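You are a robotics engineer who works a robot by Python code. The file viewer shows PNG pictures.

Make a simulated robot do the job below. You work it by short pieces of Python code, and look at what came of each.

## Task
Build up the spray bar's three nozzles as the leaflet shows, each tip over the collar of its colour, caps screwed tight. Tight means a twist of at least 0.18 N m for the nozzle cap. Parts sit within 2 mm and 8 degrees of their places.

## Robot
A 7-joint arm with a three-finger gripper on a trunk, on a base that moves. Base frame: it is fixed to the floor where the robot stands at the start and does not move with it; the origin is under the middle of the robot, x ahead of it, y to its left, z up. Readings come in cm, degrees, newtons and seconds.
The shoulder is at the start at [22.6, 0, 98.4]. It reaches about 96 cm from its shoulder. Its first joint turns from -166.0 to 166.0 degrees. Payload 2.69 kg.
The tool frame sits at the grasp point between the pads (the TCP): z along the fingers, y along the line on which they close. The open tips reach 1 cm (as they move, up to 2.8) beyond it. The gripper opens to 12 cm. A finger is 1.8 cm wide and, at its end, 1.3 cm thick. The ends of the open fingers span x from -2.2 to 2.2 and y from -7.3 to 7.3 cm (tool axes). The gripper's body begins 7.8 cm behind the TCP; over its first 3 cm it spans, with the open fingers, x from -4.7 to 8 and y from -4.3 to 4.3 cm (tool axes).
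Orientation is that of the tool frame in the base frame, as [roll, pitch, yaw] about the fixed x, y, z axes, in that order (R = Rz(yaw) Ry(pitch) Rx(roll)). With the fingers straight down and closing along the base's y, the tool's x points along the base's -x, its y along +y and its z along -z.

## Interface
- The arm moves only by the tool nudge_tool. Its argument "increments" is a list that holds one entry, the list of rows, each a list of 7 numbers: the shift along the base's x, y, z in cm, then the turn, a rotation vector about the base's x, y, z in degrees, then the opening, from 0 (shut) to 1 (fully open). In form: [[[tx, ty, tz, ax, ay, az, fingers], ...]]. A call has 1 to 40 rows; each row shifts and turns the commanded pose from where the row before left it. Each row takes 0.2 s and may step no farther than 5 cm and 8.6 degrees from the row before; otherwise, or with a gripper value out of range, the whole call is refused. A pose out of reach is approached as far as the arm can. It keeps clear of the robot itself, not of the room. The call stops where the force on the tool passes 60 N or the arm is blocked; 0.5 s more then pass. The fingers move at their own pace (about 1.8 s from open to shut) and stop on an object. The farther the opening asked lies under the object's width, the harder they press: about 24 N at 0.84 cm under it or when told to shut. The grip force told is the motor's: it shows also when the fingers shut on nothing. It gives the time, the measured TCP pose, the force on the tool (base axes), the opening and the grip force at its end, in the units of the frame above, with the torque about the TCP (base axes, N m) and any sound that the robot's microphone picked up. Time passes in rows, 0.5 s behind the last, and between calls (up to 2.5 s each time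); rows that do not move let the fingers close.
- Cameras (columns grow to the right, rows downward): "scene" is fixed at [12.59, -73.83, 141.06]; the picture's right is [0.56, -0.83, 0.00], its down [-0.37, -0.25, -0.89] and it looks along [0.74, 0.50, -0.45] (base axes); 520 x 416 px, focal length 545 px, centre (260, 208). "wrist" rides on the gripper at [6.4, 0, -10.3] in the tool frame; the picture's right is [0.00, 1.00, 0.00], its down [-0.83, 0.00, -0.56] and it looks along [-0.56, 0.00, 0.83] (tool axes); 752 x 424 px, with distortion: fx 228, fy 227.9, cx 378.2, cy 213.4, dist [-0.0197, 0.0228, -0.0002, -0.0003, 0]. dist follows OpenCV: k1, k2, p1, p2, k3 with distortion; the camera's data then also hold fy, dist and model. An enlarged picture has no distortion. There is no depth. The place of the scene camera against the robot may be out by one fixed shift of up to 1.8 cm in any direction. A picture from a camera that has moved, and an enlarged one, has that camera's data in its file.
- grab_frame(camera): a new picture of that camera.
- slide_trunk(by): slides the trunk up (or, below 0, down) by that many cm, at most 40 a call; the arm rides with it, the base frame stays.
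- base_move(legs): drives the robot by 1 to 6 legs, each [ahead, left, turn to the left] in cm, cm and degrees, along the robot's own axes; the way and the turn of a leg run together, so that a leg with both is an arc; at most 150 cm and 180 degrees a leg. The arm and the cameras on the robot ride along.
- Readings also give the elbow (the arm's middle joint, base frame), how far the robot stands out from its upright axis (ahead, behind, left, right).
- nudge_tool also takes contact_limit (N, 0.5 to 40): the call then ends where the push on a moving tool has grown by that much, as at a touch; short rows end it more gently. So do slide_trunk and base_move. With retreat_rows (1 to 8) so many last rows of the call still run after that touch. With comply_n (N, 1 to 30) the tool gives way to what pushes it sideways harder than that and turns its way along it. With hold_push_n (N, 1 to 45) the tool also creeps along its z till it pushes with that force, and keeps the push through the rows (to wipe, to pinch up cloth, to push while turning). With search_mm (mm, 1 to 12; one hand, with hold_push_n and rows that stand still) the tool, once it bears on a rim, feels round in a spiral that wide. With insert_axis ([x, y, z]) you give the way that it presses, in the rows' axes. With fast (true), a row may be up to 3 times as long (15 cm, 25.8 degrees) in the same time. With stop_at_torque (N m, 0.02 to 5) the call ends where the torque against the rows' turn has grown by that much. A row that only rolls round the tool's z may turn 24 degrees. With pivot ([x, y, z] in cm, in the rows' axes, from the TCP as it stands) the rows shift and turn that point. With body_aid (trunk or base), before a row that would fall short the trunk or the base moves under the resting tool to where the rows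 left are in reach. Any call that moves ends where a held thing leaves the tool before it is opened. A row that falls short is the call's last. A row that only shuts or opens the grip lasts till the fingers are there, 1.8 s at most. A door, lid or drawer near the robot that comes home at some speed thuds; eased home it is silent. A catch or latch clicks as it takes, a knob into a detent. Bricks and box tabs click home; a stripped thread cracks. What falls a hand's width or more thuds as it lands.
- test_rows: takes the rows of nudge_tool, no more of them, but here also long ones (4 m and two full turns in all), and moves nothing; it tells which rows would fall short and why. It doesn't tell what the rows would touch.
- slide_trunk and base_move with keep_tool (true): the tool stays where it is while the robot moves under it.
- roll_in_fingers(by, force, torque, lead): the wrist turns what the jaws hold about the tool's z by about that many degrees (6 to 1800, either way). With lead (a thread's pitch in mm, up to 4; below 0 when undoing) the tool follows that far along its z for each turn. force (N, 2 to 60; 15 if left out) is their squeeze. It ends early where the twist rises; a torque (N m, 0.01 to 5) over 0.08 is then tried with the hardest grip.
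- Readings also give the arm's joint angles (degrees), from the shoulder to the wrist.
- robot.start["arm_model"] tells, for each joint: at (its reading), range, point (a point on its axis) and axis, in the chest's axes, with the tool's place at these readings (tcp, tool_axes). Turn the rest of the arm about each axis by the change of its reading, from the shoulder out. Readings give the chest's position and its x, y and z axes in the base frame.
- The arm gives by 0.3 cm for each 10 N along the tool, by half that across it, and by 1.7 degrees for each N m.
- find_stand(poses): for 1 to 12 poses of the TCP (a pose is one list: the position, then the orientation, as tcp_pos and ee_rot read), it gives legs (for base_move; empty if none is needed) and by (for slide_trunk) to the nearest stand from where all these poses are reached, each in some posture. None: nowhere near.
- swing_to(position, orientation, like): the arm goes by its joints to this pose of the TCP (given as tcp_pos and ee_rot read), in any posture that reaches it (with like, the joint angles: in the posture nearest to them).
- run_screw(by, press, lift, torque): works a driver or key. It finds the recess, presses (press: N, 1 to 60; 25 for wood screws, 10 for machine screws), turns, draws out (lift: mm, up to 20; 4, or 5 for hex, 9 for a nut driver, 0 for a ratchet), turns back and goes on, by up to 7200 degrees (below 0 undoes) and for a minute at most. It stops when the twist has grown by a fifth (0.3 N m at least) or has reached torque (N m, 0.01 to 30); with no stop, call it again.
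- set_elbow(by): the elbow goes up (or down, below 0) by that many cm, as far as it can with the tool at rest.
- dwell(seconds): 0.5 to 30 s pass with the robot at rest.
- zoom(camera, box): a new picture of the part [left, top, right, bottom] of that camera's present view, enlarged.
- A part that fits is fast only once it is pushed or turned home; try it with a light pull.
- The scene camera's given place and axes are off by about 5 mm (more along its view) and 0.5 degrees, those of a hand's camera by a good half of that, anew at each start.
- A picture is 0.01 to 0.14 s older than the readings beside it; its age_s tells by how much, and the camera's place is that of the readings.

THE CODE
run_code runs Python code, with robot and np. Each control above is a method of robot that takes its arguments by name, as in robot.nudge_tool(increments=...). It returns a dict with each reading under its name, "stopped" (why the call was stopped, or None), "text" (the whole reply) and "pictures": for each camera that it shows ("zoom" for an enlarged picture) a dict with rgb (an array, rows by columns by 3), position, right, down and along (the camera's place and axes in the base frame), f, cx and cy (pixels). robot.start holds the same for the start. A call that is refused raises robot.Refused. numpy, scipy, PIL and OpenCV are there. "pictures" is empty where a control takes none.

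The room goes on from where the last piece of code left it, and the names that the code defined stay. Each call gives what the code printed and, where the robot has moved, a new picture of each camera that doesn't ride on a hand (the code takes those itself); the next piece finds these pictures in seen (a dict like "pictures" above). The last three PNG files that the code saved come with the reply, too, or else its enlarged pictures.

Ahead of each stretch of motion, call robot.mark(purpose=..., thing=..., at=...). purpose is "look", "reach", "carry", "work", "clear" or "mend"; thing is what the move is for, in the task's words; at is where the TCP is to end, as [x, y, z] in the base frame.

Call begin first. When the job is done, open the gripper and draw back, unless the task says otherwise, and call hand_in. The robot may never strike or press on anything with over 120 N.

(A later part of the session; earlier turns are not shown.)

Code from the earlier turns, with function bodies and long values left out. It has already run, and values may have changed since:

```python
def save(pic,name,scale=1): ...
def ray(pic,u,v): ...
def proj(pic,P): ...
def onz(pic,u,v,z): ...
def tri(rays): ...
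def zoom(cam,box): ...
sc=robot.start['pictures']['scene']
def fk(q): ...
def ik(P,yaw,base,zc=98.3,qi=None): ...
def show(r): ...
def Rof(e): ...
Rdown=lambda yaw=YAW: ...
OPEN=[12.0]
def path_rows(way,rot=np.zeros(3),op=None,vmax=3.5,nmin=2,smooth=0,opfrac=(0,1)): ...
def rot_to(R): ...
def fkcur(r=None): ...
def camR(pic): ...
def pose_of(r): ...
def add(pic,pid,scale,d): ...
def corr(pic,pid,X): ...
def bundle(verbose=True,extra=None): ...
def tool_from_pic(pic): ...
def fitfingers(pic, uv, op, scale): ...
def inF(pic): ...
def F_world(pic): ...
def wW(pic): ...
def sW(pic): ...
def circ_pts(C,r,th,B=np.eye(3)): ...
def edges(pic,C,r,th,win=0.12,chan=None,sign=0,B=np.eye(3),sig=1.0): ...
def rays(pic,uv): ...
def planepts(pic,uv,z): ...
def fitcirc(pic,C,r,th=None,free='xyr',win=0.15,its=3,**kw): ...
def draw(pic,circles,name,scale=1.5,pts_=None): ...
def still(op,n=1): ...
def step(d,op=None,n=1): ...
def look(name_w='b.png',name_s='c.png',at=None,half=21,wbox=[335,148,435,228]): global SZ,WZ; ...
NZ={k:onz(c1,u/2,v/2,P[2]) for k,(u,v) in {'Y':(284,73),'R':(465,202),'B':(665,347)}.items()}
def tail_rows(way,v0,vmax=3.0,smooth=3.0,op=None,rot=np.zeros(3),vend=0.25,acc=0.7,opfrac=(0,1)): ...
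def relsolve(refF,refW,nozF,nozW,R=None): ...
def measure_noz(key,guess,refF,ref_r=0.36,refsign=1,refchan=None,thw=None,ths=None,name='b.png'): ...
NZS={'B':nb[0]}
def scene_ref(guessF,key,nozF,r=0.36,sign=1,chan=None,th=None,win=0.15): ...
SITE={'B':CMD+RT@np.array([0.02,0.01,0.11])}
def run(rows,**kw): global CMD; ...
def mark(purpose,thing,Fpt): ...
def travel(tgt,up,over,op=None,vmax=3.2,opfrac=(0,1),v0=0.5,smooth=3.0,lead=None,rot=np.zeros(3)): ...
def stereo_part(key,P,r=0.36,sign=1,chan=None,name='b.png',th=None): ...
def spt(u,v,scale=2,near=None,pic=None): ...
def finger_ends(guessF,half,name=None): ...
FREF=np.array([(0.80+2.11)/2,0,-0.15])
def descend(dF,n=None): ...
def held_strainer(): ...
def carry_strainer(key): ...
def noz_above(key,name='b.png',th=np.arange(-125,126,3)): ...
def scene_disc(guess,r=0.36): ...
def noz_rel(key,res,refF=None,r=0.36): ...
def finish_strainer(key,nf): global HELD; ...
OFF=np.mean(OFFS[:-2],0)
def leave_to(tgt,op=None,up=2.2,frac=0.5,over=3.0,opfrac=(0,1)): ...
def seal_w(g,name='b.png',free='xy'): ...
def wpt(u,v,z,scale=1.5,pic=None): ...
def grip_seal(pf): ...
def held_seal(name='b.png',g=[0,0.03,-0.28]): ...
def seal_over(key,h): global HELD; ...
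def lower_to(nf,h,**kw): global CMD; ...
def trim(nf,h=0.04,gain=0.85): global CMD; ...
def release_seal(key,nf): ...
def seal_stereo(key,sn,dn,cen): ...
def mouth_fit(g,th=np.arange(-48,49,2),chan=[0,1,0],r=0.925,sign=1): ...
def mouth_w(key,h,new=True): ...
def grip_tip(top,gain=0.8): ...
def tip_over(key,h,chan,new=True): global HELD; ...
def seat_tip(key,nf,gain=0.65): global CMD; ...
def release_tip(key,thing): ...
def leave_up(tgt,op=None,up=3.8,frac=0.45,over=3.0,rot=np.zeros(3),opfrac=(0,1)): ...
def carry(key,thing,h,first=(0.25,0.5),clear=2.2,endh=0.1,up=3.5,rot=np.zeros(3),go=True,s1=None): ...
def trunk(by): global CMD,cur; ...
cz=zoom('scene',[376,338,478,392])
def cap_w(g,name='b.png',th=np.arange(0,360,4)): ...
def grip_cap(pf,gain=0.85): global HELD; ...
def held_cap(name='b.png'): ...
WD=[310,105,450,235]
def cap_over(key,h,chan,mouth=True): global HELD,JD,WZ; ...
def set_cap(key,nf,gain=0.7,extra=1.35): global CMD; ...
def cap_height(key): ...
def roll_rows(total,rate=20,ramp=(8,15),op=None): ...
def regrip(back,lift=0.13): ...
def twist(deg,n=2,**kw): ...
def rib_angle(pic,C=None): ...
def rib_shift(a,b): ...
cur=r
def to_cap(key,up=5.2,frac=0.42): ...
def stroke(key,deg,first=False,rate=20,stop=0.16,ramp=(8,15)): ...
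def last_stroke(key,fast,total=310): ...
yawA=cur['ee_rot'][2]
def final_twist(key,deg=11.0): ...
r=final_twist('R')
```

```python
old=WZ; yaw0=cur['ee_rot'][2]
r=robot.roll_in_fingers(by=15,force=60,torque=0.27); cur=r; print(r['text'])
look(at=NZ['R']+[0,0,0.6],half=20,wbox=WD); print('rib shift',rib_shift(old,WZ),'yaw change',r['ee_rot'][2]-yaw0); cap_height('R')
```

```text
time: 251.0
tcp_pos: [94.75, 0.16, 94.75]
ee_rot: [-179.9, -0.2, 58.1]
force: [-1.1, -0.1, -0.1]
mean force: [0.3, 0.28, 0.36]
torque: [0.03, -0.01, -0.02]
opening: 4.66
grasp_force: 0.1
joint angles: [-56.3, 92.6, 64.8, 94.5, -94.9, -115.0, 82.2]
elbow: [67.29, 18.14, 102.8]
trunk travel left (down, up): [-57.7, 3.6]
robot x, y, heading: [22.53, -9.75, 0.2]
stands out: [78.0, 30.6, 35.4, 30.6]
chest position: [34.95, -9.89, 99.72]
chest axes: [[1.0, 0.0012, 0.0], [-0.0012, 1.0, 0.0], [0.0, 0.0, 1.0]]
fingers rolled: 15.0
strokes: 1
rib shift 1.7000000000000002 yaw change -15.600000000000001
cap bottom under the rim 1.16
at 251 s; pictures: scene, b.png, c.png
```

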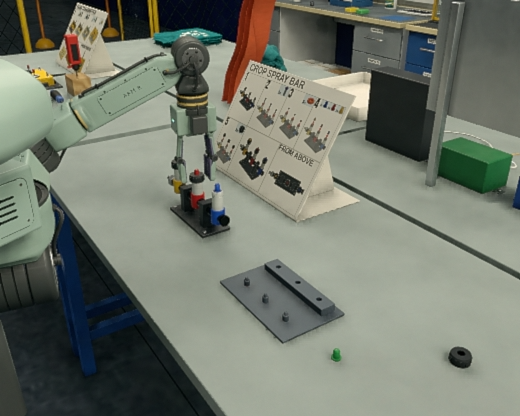

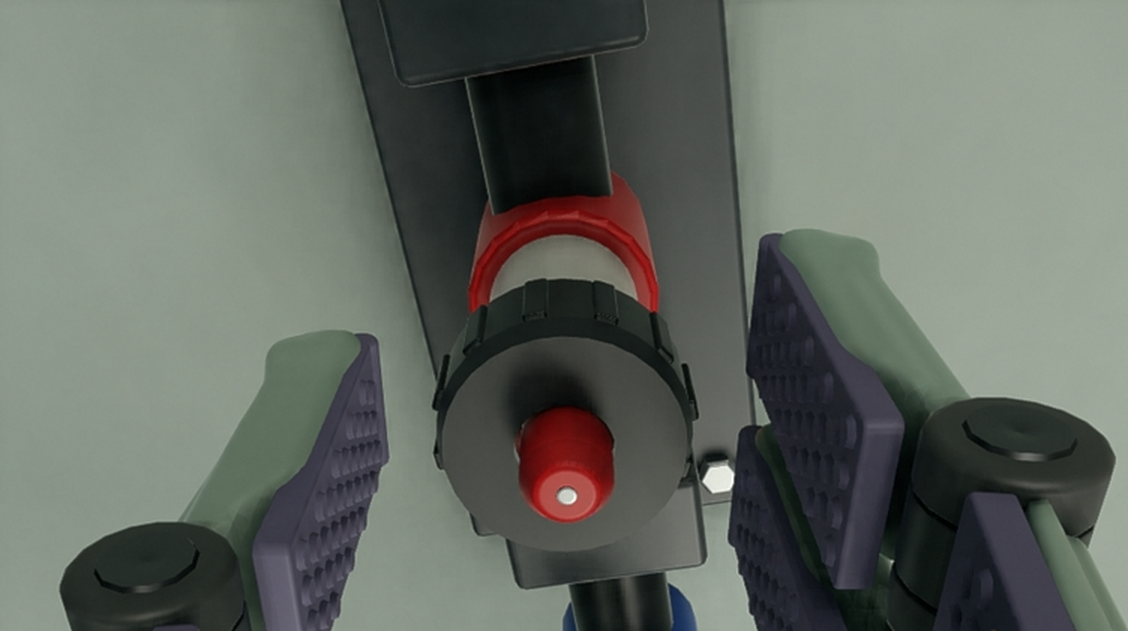

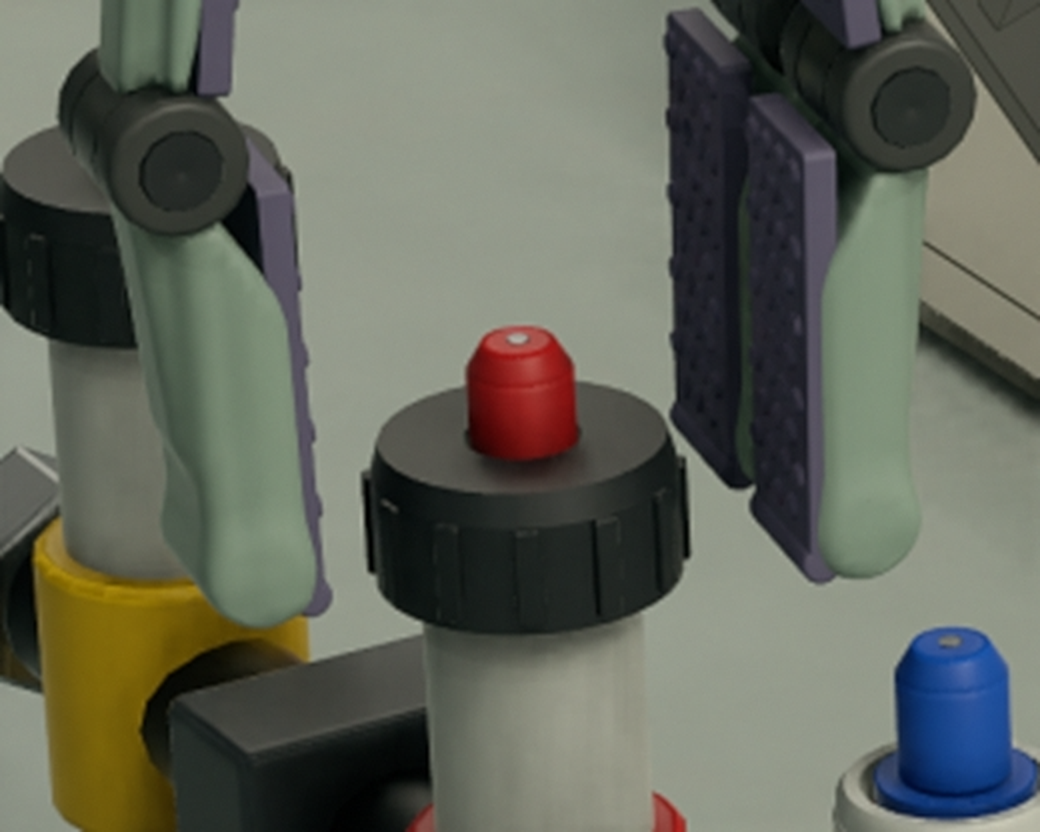

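```python
old=WZ; y0=cur['ee_rot'][2]
OPEN[0]=0.0
r=run(still(0.0,2)+[[0.,0,0,0,0,-1.5,0.0]]*4)
tq=[r['torque'][2]]
for i in range(3):
    d_=robot.dwell(seconds=0.5); tq.append(d_['torque'][2])
cur=d_; print(tq,np.mean(tq),d_['grasp_force'],d_['ee_rot'])
look(None,None,at=NZ['R']+[0,0,0.6],half=20,wbox=WD); s=rib_shift(old,WZ); print('hand',y0-cur['ee_rot'][2],'slid',s); save(WZ,'b.png',1.5)
```

```text
{'time': 253.2, 'tcp_pos': [94.76, 0.14, 94.75], 'ee_rot': [180.0, 0.0, 52.9], 'force': [0.7, -0.5, 1.0], 'torque': [0.04, 0.06, 0.34], 'opening': 3.08, 'grasp_force': 23.7, 'stopped': None}
["joints allow a turn about the tool's z of: [80.0, -270.0]"]
[0.34, 0.23, 0.16, 0.11] 0.21000000000000002 24.1 [-180.0, -0.1, 52.5]
hand 5.600000000000001 slid -3.0
at 255 s; pictures: scene, b.png
```

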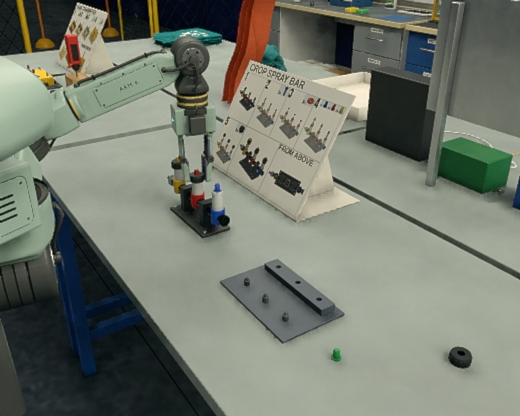

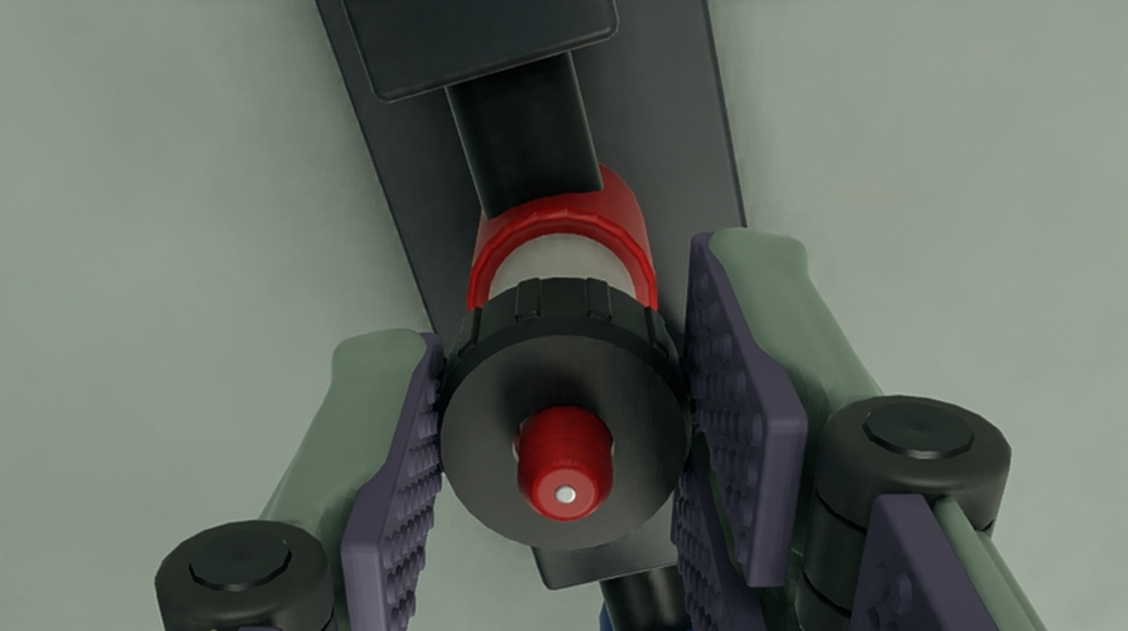

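```python
CMD=np.array([SITE['R'][0]-0.04,SITE['R'][1]+0.04,91.8]); print(CMD,np.array(cur['tcp_pos'])+OFF)
robot.mark(purpose='clear',thing='cap',at=list(cur['tcp_pos']))
r=run(still(4.8,1))
chk=zoom('scene',[376,338,478,392]); print('cap unchanged',np.abs(np.asarray(chk['rgb'],float).mean(2)-np.asarray(cz['rgb'],float).mean(2))[:,300:].max())
assert rot_to(Rdown())[2]>0
to_cap('c2',frac=0.45)
```

```text
[95.05254066 -0.15600749 91.8       ] [95.09136389 -0.13357604 91.88082077]
{'time': 255.5, 'tcp_pos': [94.75, 0.14, 94.75], 'ee_rot': [-180.0, -0.1, 51.9], 'force': [0.2, -0.2, 0.4], 'torque': [0.0, 0.02, 0.0], 'opening': 4.84, 'grasp_force': 0.0, 'stopped': None}
['mean force: [-0.03, -0.27, -0.02]', "joints allow a turn about the tool's z of: [80.0, -270.0]"]
cap unchanged 11.0
rot [-1.03343591e-01 -1.03163380e-01  1.66099941e+02]
[[0.0, 0.0, 0.5], [0.0, 0.0, 1.6], [0.0, 0.0, 2.98], [-0.1, -0.51, 4.86], [-0.6, -3.06, 5.17], [-1.25, -6.31, 5.13]] 27
B least height 4.13
R least height -0.47
every row is in reach
{'time': 261.3, 'tcp_pos': [82.51, -61.46, 87.24], 'ee_rot': [179.8, -0.1, -141.6], 'force': [0.6, 0.0, 0.1], 'torque': [0.01, 0.0, 0.03], 'opening': 4.84, 'grasp_force': 0.1, 'stopped': None}
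["joints allow a turn about the tool's z of: [290.0, -50.0]"]
[21.9, 106.6, 98.6, 63.9, -108.7, -89.8, -122.9]
at 261 s; pictures: scene, b.png, c.png
```

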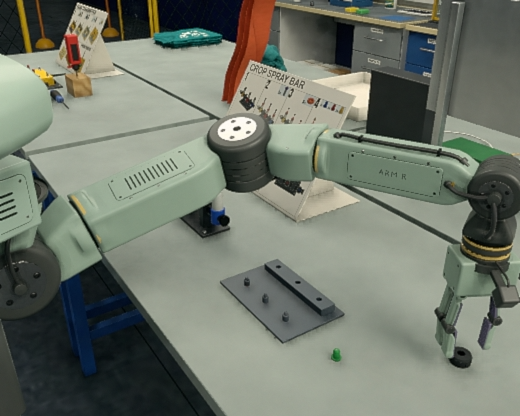

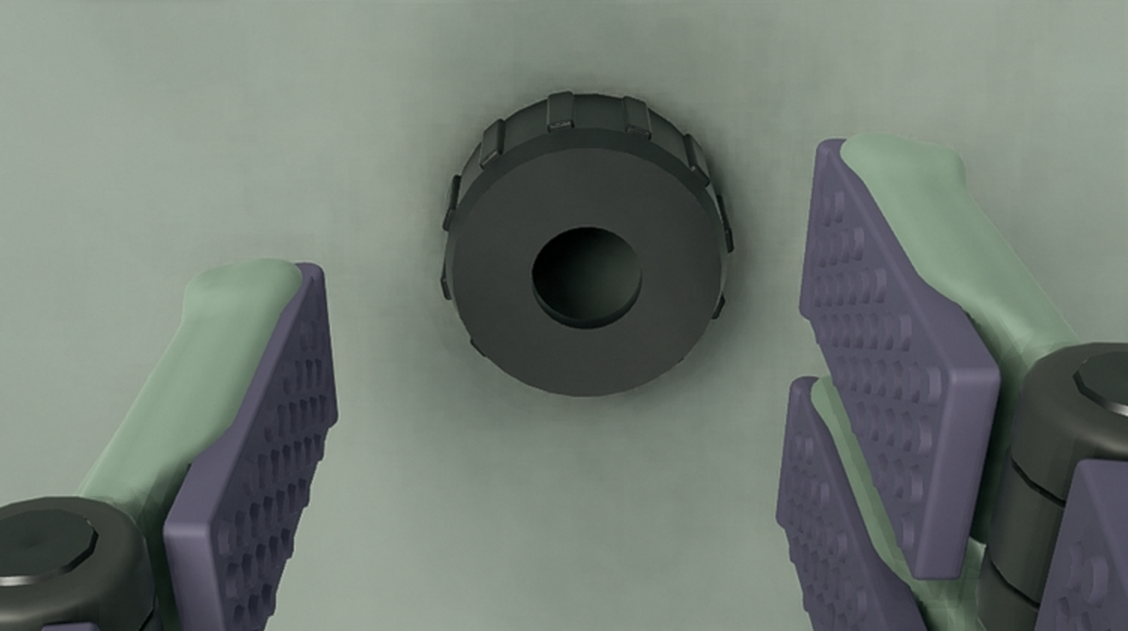

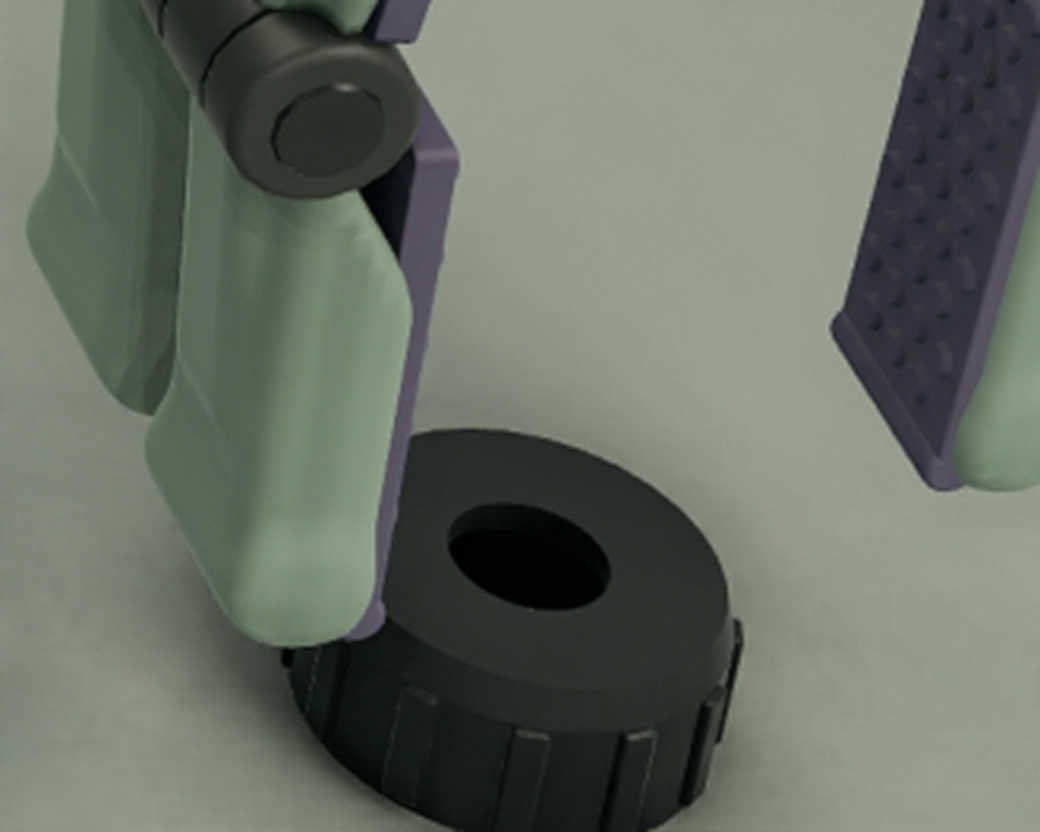

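```python
h,t=cap_w(wpt(587,278,1.0),name='x.jpg')
fe=(spt(943,470)+spt(361,617))/2
hs=fitcirc(sW(SZ),onz(sW(SZ),529/2,556/2,83.5),0.608,sign=1,win=0.1,free='xy')
pf,e=relsolve(FREF,fe,h[0],hs[0]); print(pf,e)
assert abs(pf[2]-0.95)<0.3
HELD=grip_cap(pf,gain=0.92)
```

```text
hole (array([0.24562839, 0.2652018 , 1.        ]), np.float64(0.6216272360805365), np.float64(0.0015987782822659558), 87) 
top (array([0.24731672, 0.26138615, 1.        ]), np.float64(1.5114771404550371), np.float64(0.0021722936095737166), 84)
[0.21741351 0.26651304 1.06302556] 0.0010721612540347536
{'time': 263.9, 'tcp_pos': [82.33, -61.44, 85.05], 'ee_rot': [-180.0, -0.2, -141.7], 'force': [0.2, -0.5, -0.5], 'torque': [-0.01, -0.04, 0.03], 'opening': 3.12, 'grasp_force': 22.4, 'stopped': None}
['mean force: [-0.11, -0.01, -0.06]', "joints allow a turn about the tool's z of: [290.0, -50.0]"]
hole (array([ 0.06322209,  0.00456452, -1.25      ]), 0.622, np.float64(0.0052820266958175655), 59) 
top (array([ 8.04641936e-02,  7.17720935e-04, -1.27893272e+00]), 1.52, np.float64(0.0020030116640473716), 82)
at 264 s; pictures: scene, c.png, b.png
```

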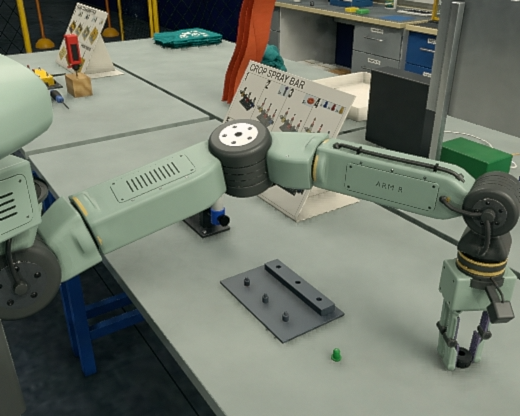

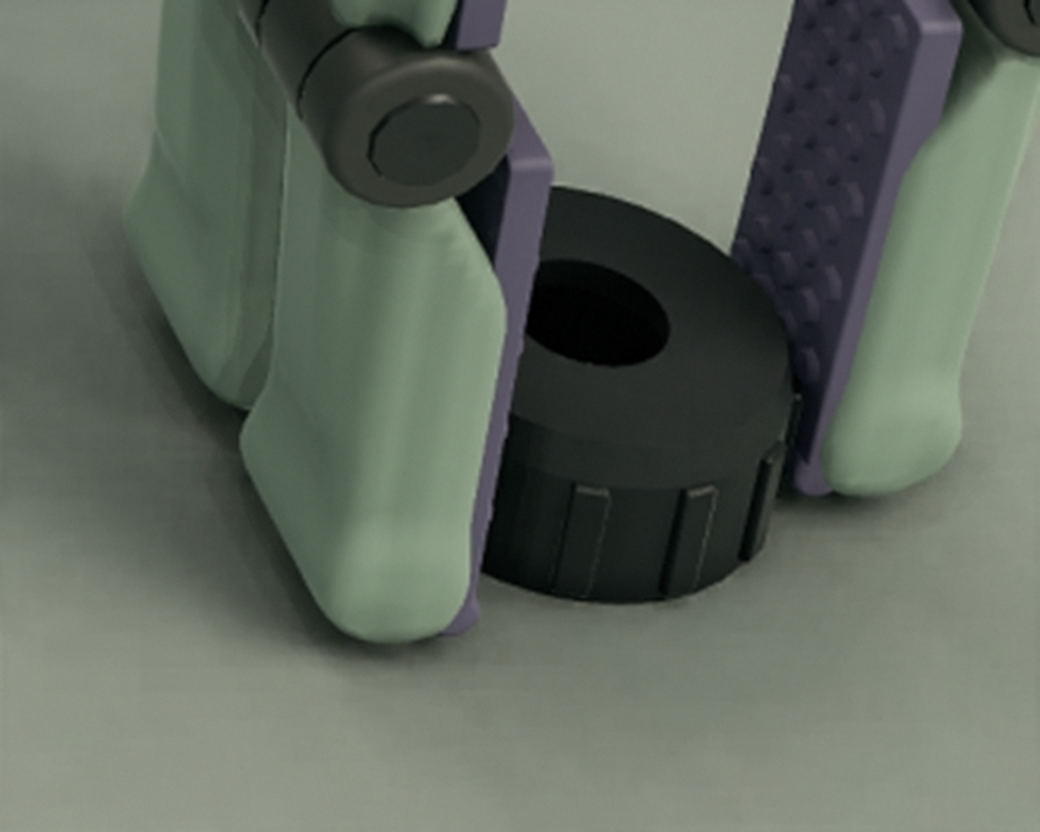

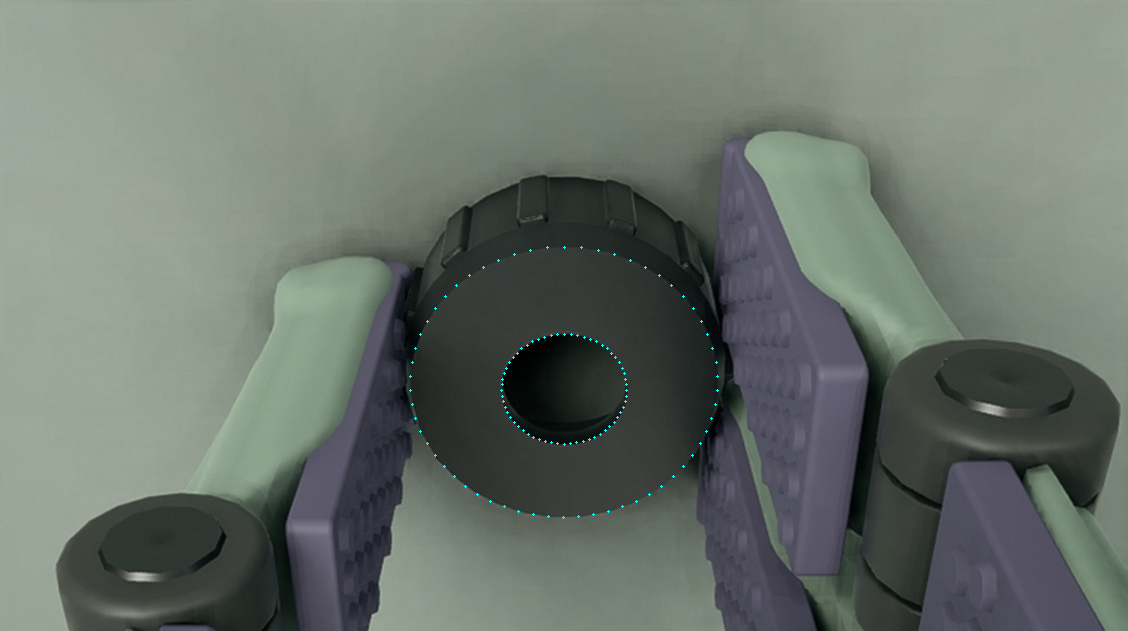

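```python
r=carry('B','cap',2.85,endh=-0.6,first=(0.3,0.7),clear=1.6); print(r['joint angles'])
look(None,None,at=NZ['B']+[0,0,1.6],half=20,wbox=WD)
nm,nj=cap_over('B',2.95,[1,0,0])
```

```text
B least height 2.85
every row is in reach
{'time': 269.0, 'tcp_pos': [91.5, -8.19, 98.5], 'ee_rot': [-180.0, -0.2, -141.7], 'force': [-0.4, 0.1, 0.0], 'torque': [0.01, -0.01, 0.04], 'opening': 3.12, 'grasp_force': 22.7, 'stopped': None}
["joints allow a turn about the tool's z of: [260.0, -90.0]"]
[-56.0, 108.3, 72.0, 100.5, -112.0, -103.4, -88.3]
cap [ 8.200e-02  1.000e-03 -1.279e+00] 0.002
junction (array([0.24498105, 0.06802865, 7.1       ]), 1.13, np.float64(0.0050399276821639916), 47)
mouth (array([0.1958532, 0.0657758, 2.95     ]), 0.925, np.float64(0.0013917471188061858), 35)
scene hole px [519.1 160.2]
by junction [0.233 0.066 2.986] 0.009 err [0.152 0.064 4.265]
by mouth [0.171 0.065 3.013] 0.006 err [0.089 0.063 4.292]
at 269 s; pictures: scene, b.png, c.png
```

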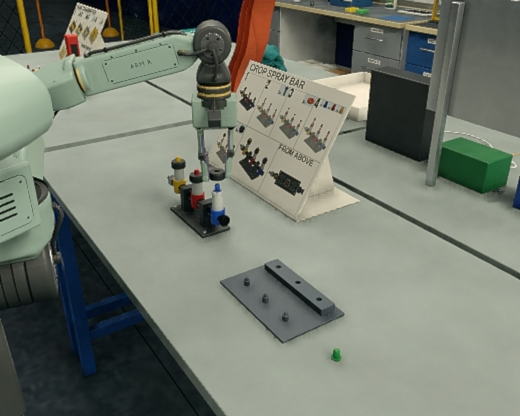

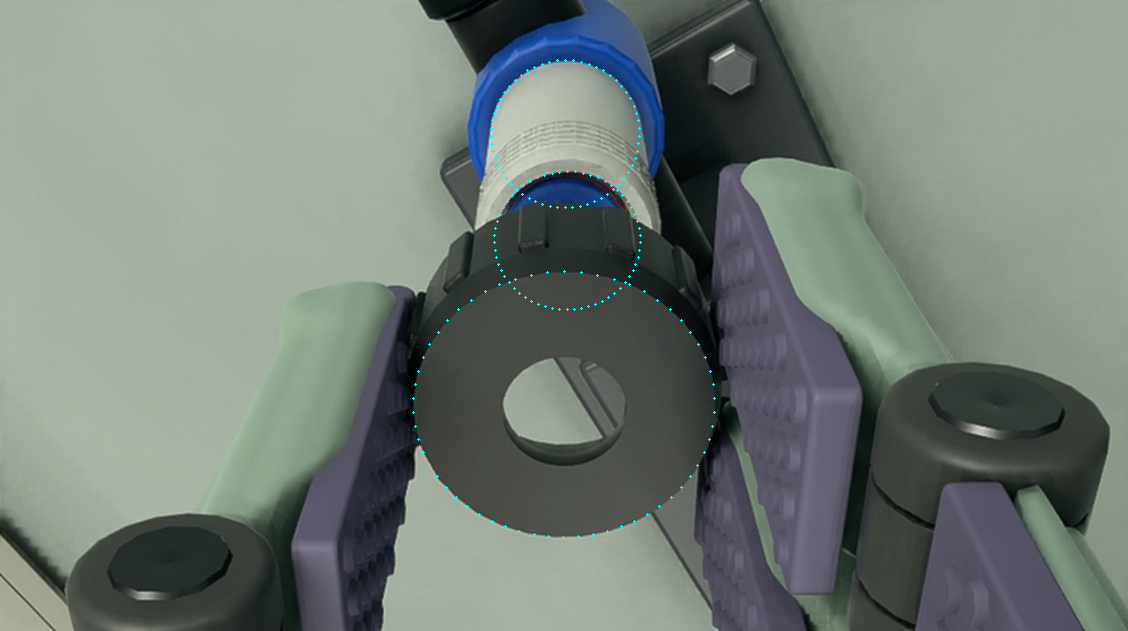

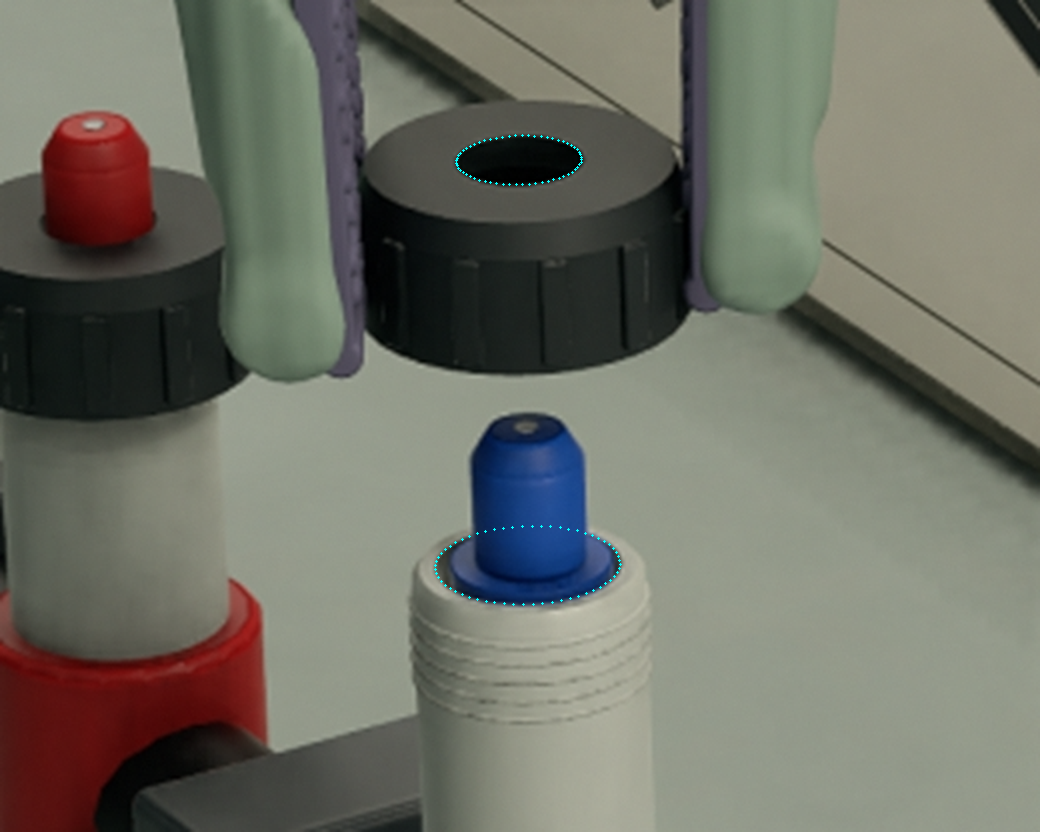

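```python
nf=(3*nm+nj)/4
r=set_cap('B',nf,gain=0.8,extra=0.95)
cap_height('B')
```

```text
gap 2.735080282146957 [-9.73581792e-02 -1.15552173e-02  6.22537502e-18]
{'time': 272.3, 'tcp_pos': [91.4, -8.3, 95.39], 'ee_rot': [-180.0, -0.2, -141.7], 'force': [0.0, -0.5, -0.5], 'torque': [-0.01, -0.03, -0.05], 'opening': 3.12, 'grasp_force': 22.6, 'stopped': "stopped in row 14: the force on the tool changed by as much as was asked; the commanded pose now lies on the row's line, as far along as the tool got"}
["joints allow a turn about the tool's z of: [260.0, -90.0]", "stopped in row 14: the force on the tool changed by as much as was asked; the commanded pose now lies on the row's line, as far along as the tool got"]
cap bottom under the rim 0.55
at 272 s; pictures: scene, b.png, c.png
```

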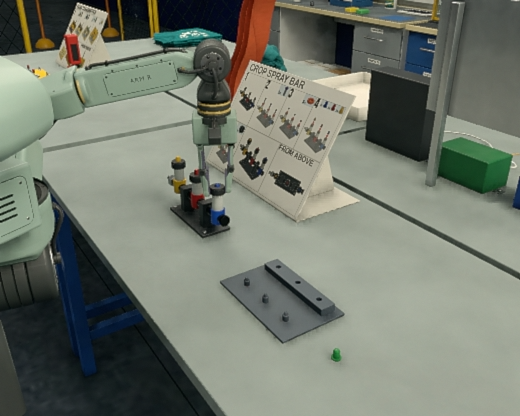

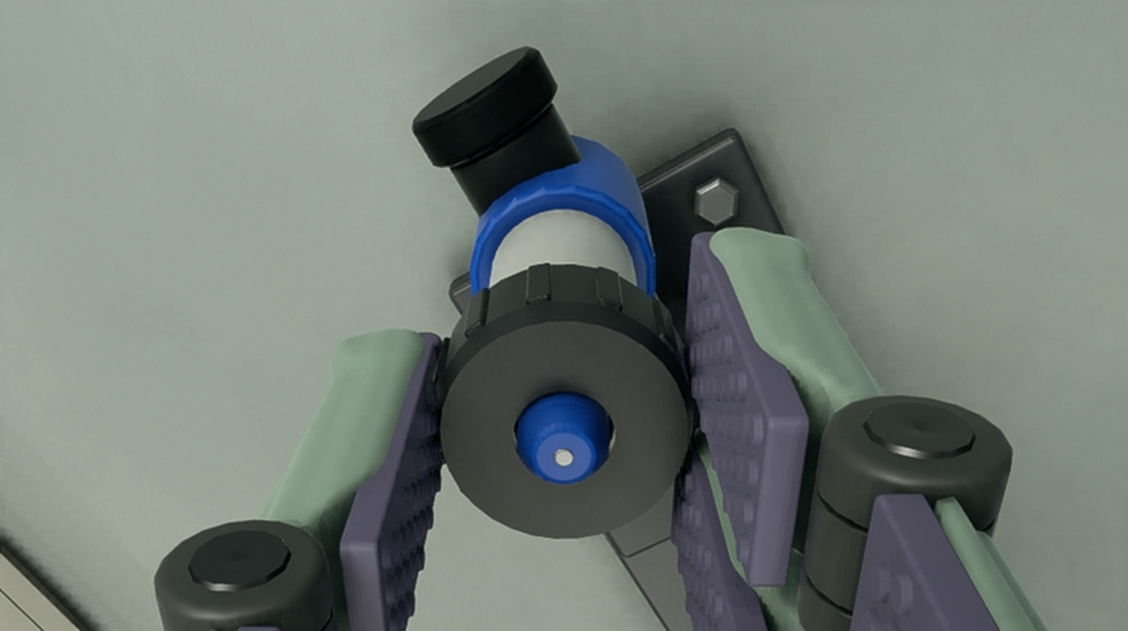

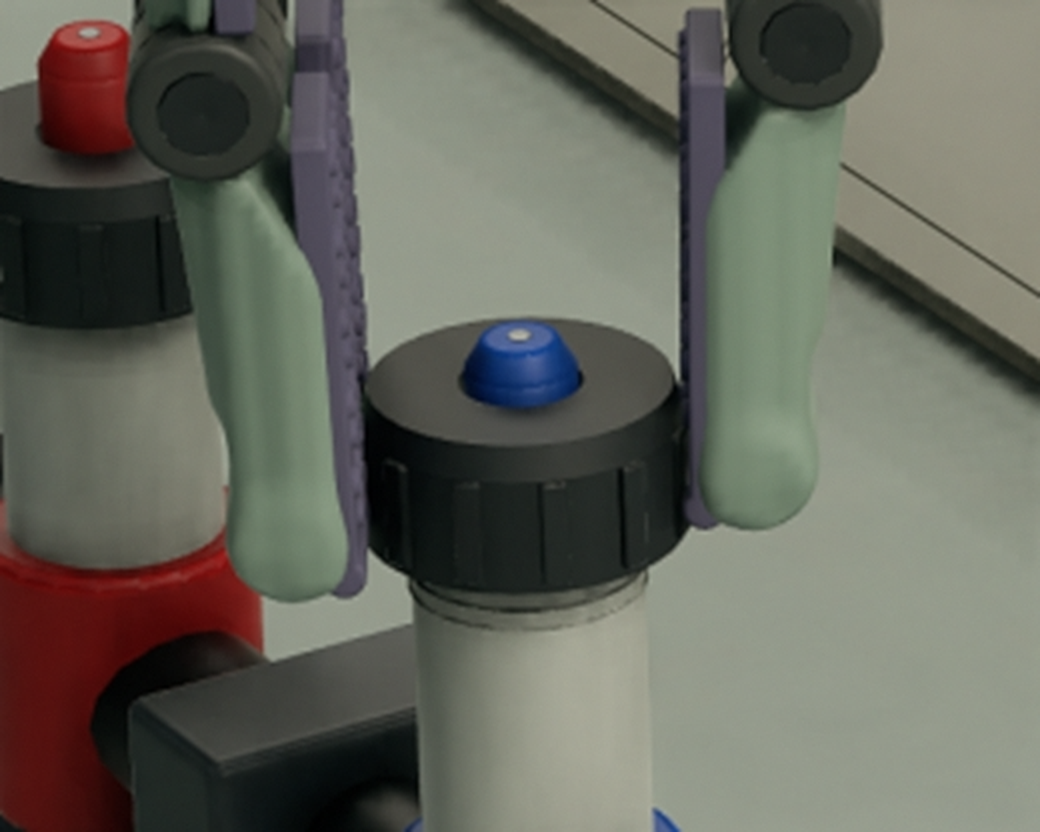

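```python
robot.mark(purpose='work',thing='cap',at=[cur['tcp_pos'][0],cur['tcp_pos'][1],cur['tcp_pos'][2]-0.6])
r=stroke('B',245,first=True)
for i in range(2):
    if r['stopped']: break
    regrip(320,lift=0.11); r=stroke('B',320)
save(WZ,'b.png',1.5); save(SZ,'c.png',2)
```

```text
{'time': 275.9, 'tcp_pos': [91.19, -8.29, 95.18], 'ee_rot': [179.9, 0.3, -26.6], 'force': [-2.0, -0.8, 3.5], 'torque': [-0.01, 0.08, 0.05], 'opening': 3.12, 'grasp_force': 22.9, 'stopped': None}
["joints allow a turn about the tool's z of: [20.0, -330.0]"]
[-50.8, 91.2, 62.6, 103.7, -98.4, -116.4, 151.5]
cap bottom under the rim 1.355
every row is in reach
{'time': 281.3, 'tcp_pos': [91.3, -8.23, 95.11], 'ee_rot': [179.8, -0.1, -66.8], 'force': [-3.9, -1.7, -1.1], 'torque': [0.04, -0.03, 0.01], 'opening': 3.1, 'grasp_force': 23.7, 'stopped': None}
['mean force: [-0.32, -0.23, -0.03]', "joints allow a turn about the tool's z of: [340.0, -10.0]"]
[-58.8, 114.0, 80.2, 103.7, -115.7, -93.0, -160.9]
{'time': 285.3, 'tcp_pos': [91.28, -8.17, 94.89], 'ee_rot': [-179.9, 0.1, -26.6], 'force': [-2.1, -1.1, 2.0], 'torque': [0.01, 0.04, 0.03], 'opening': 3.1, 'grasp_force': 23.8, 'stopped': None}
["joints allow a turn about the tool's z of: [20.0, -330.0]"]
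[-50.8, 90.8, 62.7, 103.9, -97.9, -116.3, 151.6]
cap bottom under the rim 1.605
every row is in reach
{'time': 290.7, 'tcp_pos': [91.3, -8.13, 94.9], 'ee_rot': [180.0, -0.1, -66.9], 'force': [-1.5, 0.3, 0.1], 'torque': [-0.01, 0.04, -0.02], 'opening': 3.09, 'grasp_force': 19.8, 'stopped': None}
['mean force: [-0.69, -0.16, 0.17]', "joints allow a turn about the tool's z of: [340.0, -10.0]"]
[-58.7, 113.3, 80.0, 103.9, -115.0, -93.4, -161.1]
{'time': 294.8, 'tcp_pos': [91.27, -8.14, 94.9], 'ee_rot': [179.9, 0.1, -27.0], 'force': [-2.6, -1.0, 2.3], 'torque': [0.0, 0.09, 0.04], 'opening': 3.09, 'grasp_force': 19.7, 'stopped': None}
["joints allow a turn about the tool's z of: [20.0, -330.0]"]
[-50.9, 90.4, 62.7, 104.1, -97.6, -116.4, 151.9]
cap bottom under the rim 1.735
at 295 s; pictures: scene, b.png, c.png
```

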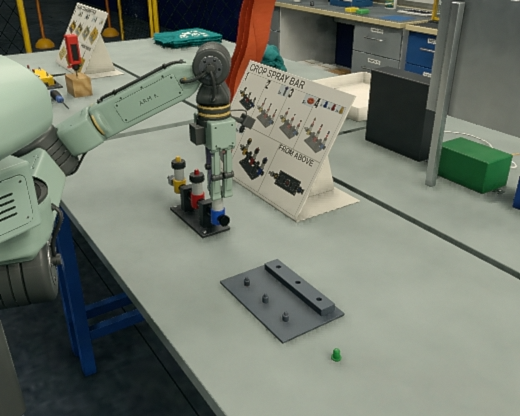

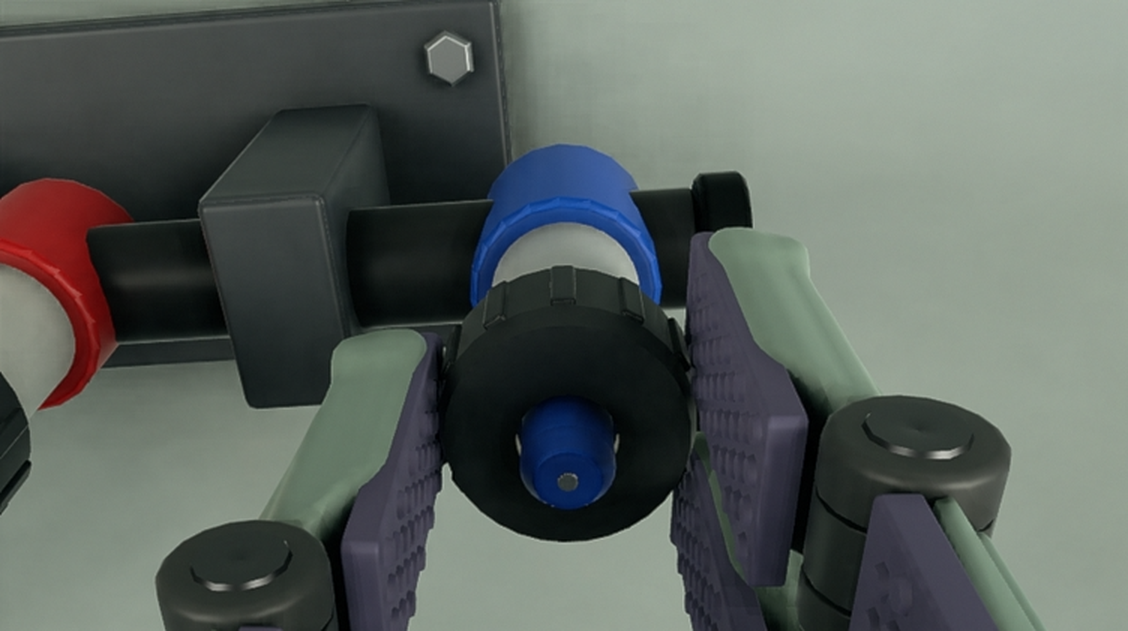

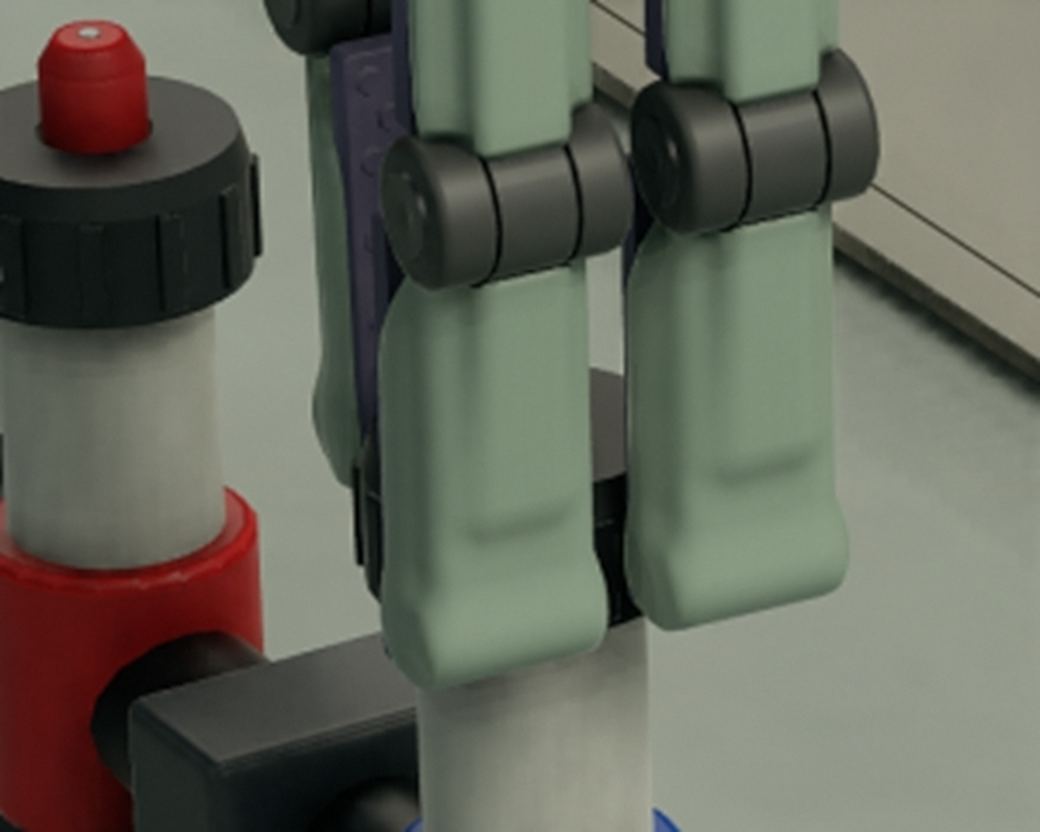

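```python
rows=still(4.1,1)+step([0,0,0.08])+roll_rows(-310,rate=23.5,ramp=(10,18))
t=robot.test_rows(increments=[rows])['text']; assert 'every row' in t,t
r=run(rows+still(4.1,1)+still(0.0,2))
yawA=cur['ee_rot'][2]
r=last_stroke('B',175,total=300); print((yawA-r['ee_rot'][2])%360)
```

```text
{'time': 299.7, 'tcp_pos': [91.31, -8.13, 94.89], 'ee_rot': [-179.9, 0.1, -76.5], 'force': [-1.9, -0.5, 0.1], 'torque': [0.03, 0.04, -0.03], 'opening': 3.09, 'grasp_force': 24.7, 'stopped': None}
['mean force: [-1.49, 0.06, 0.0]', "joints allow a turn about the tool's z of: [330.0, -20.0]"]
{'time': 303.2, 'tcp_pos': [91.26, -8.25, 94.49], 'ee_rot': [-179.9, 0.3, 75.0], 'force': [1.0, -0.1, 0.0], 'torque': [-0.03, 0.13, -0.16], 'opening': 3.08, 'grasp_force': 23.6, 'stopped': 'stopped in row 15: the torque grew by the amount asked; the commanded pose is now the measured one'}
["joints allow a turn about the tool's z of: [120.0, -230.0]", 'stopped in row 15: the torque grew by the amount asked; the commanded pose is now the measured one']
turned about 202.0
cap bottom under the rim 1.165
208.5
at 303 s; pictures: scene, b.png, c.png
```

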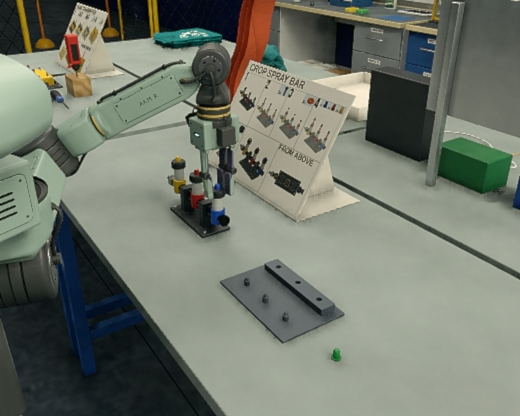

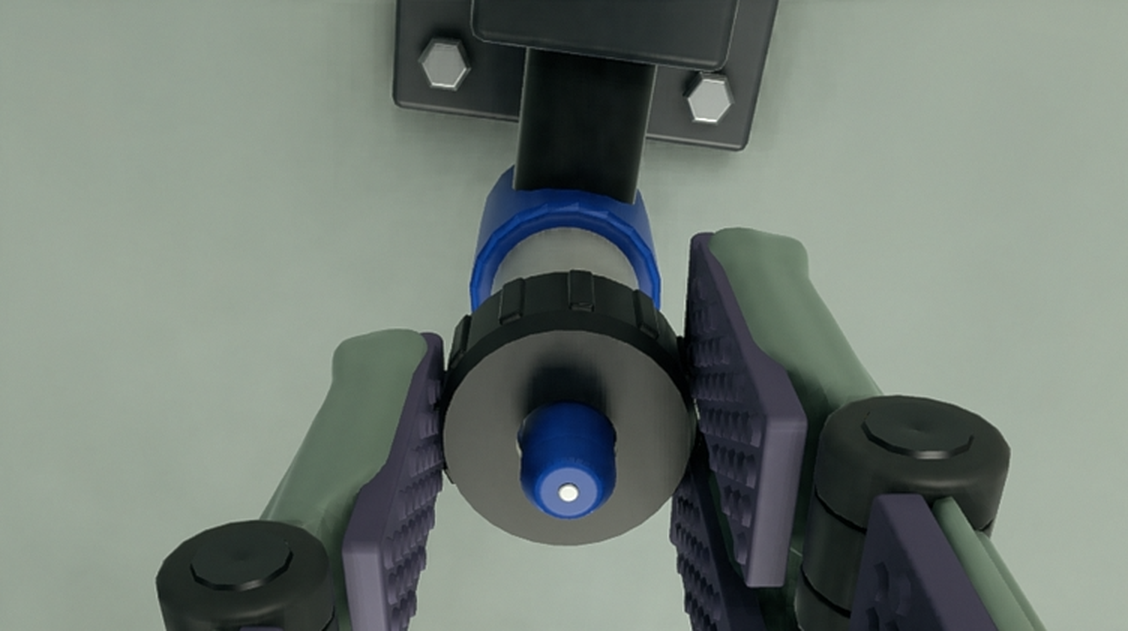

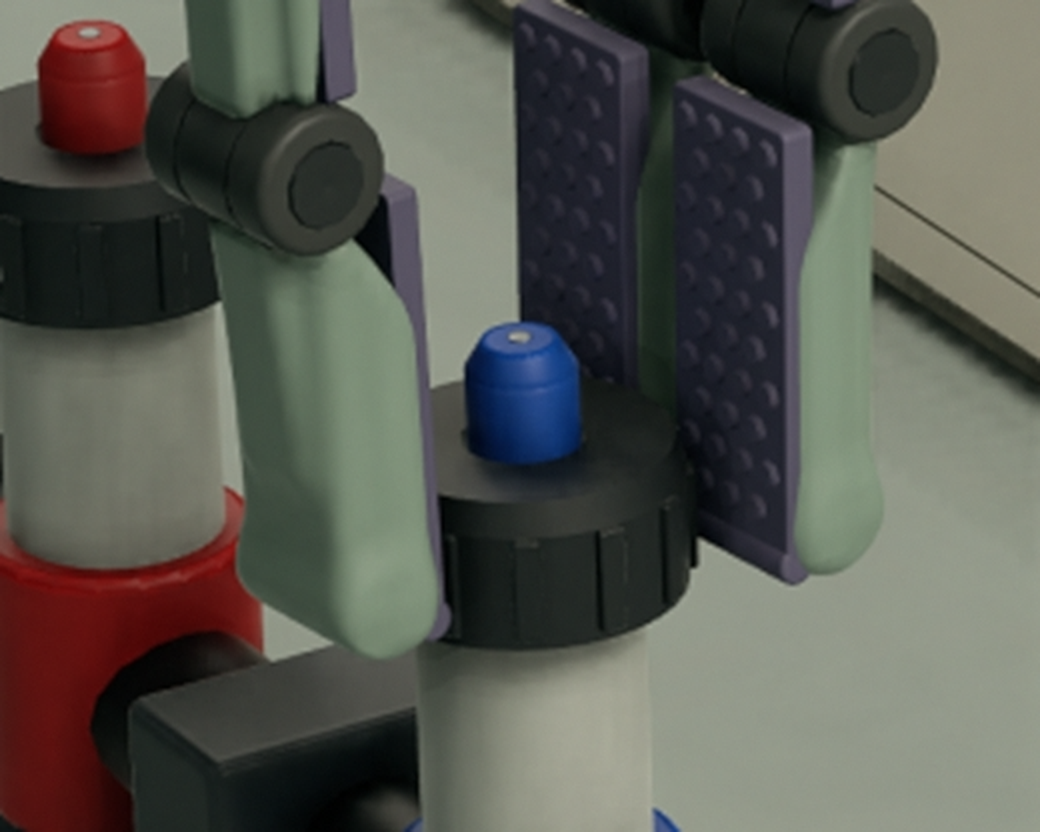

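```python
old=WZ; y0=cur['ee_rot'][2]
r=run([[0.,0,0,0,0,-2.0,0.0]]*6); print(r['text'])
look(None,None,at=NZ['B']+[0,0,0.6],half=20,wbox=WD); s=rib_shift(old,WZ); dy=y0-r['ee_rot'][2]; print('hand',dy,'slid',s,'cap',dy+s); save(WZ,'b.png',1.2); cap_height('B')
```

```text
{'time': 304.8, 'tcp_pos': [91.27, -8.22, 94.49], 'ee_rot': [-179.9, 0.3, 64.1], 'force': [0.8, 0.9, 0.7], 'torque': [-0.02, 0.02, 0.32], 'opening': 3.08, 'grasp_force': 24.3, 'stopped': None}
["joints allow a turn about the tool's z of: [110.0, -240.0]"]
time: 304.8
tcp_pos: [91.27, -8.22, 94.49]
ee_rot: [-179.9, 0.3, 64.1]
force: [0.8, 0.9, 0.7]
torque: [-0.02, 0.02, 0.32]
opening: 3.08
grasp_force: 24.3
joint angles: [-54.4, 97.6, 69.1, 104.3, -103.4, -108.0, 62.5]
elbow: [68.34, 17.0, 106.17]
joints allow a turn about the tool's z of: [110.0, -240.0]
trunk travel left (down, up): [-57.9, 3.4]
robot x, y, heading: [22.53, -9.75, 0.2]
stands out: [74.0, 30.6, 34.0, 30.6]
chest position: [34.9, -9.83, 100.18]
chest axes: [[1.0, 0.0011, 0.0001], [-0.0011, 1.0, 0.0], [-0.0001, 0.0, 1.0]]
hand 10.900000000000006 slid -4.4 cap 6.500000000000005
cap bottom under the rim 1.165
at 305 s; pictures: scene, b.png
```

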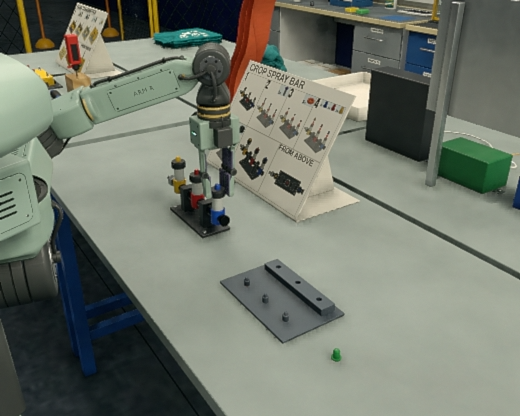

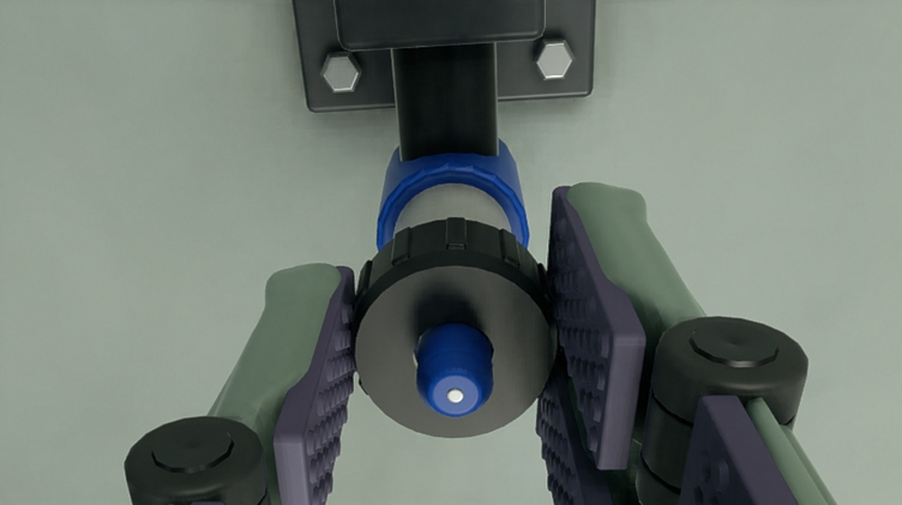

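```python
P=np.array(cur['tcp_pos']); d=np.array([-14,-10,9.0])
robot.mark(purpose='clear',thing='cap',at=[float(x) for x in P+d])
rows=still(4.8,1)+step([0,0,0.5])+step([0,0,1.1])
rows+=tail_rows([[0,0,4.5],d-[0,0,1.6]],v0=1.5,vmax=3.0,smooth=2.0,op=8.0,opfrac=(0.3,1))
t=robot.test_rows(increments=[rows])['text']; print(t); assert 'every row' in t
r=run(rows)
fz_=zoom('scene',[160,148,245,240]); save(fz_,'a.png',2)
for k in 'YRB':
    u,v=proj(sW(sc),NZS[k]); SZ=zoom('scene',[u-20,v-16,u+20,v+16]); print(k,end=' '); cap_height(k)
fin=robot.grab_frame(camera='scene')['pictures']['scene']; save(fin,'b.png',2)
```

```text
every row is in reach
{'time': 308.3, 'tcp_pos': [77.28, -18.31, 103.61], 'ee_rot': [179.9, 0.4, 63.5], 'force': [-0.1, 0.2, 0.0], 'torque': [0.03, 0.0, -0.01], 'opening': 8.02, 'grasp_force': 0.1, 'stopped': None}
["joints allow a turn about the tool's z of: [140.0, -220.0]"]
Y cap bottom under the rim -0.135
R cap bottom under the rim 1.165
B cap bottom under the rim 1.165
at 308 s; pictures: scene, a.png, b.png
```

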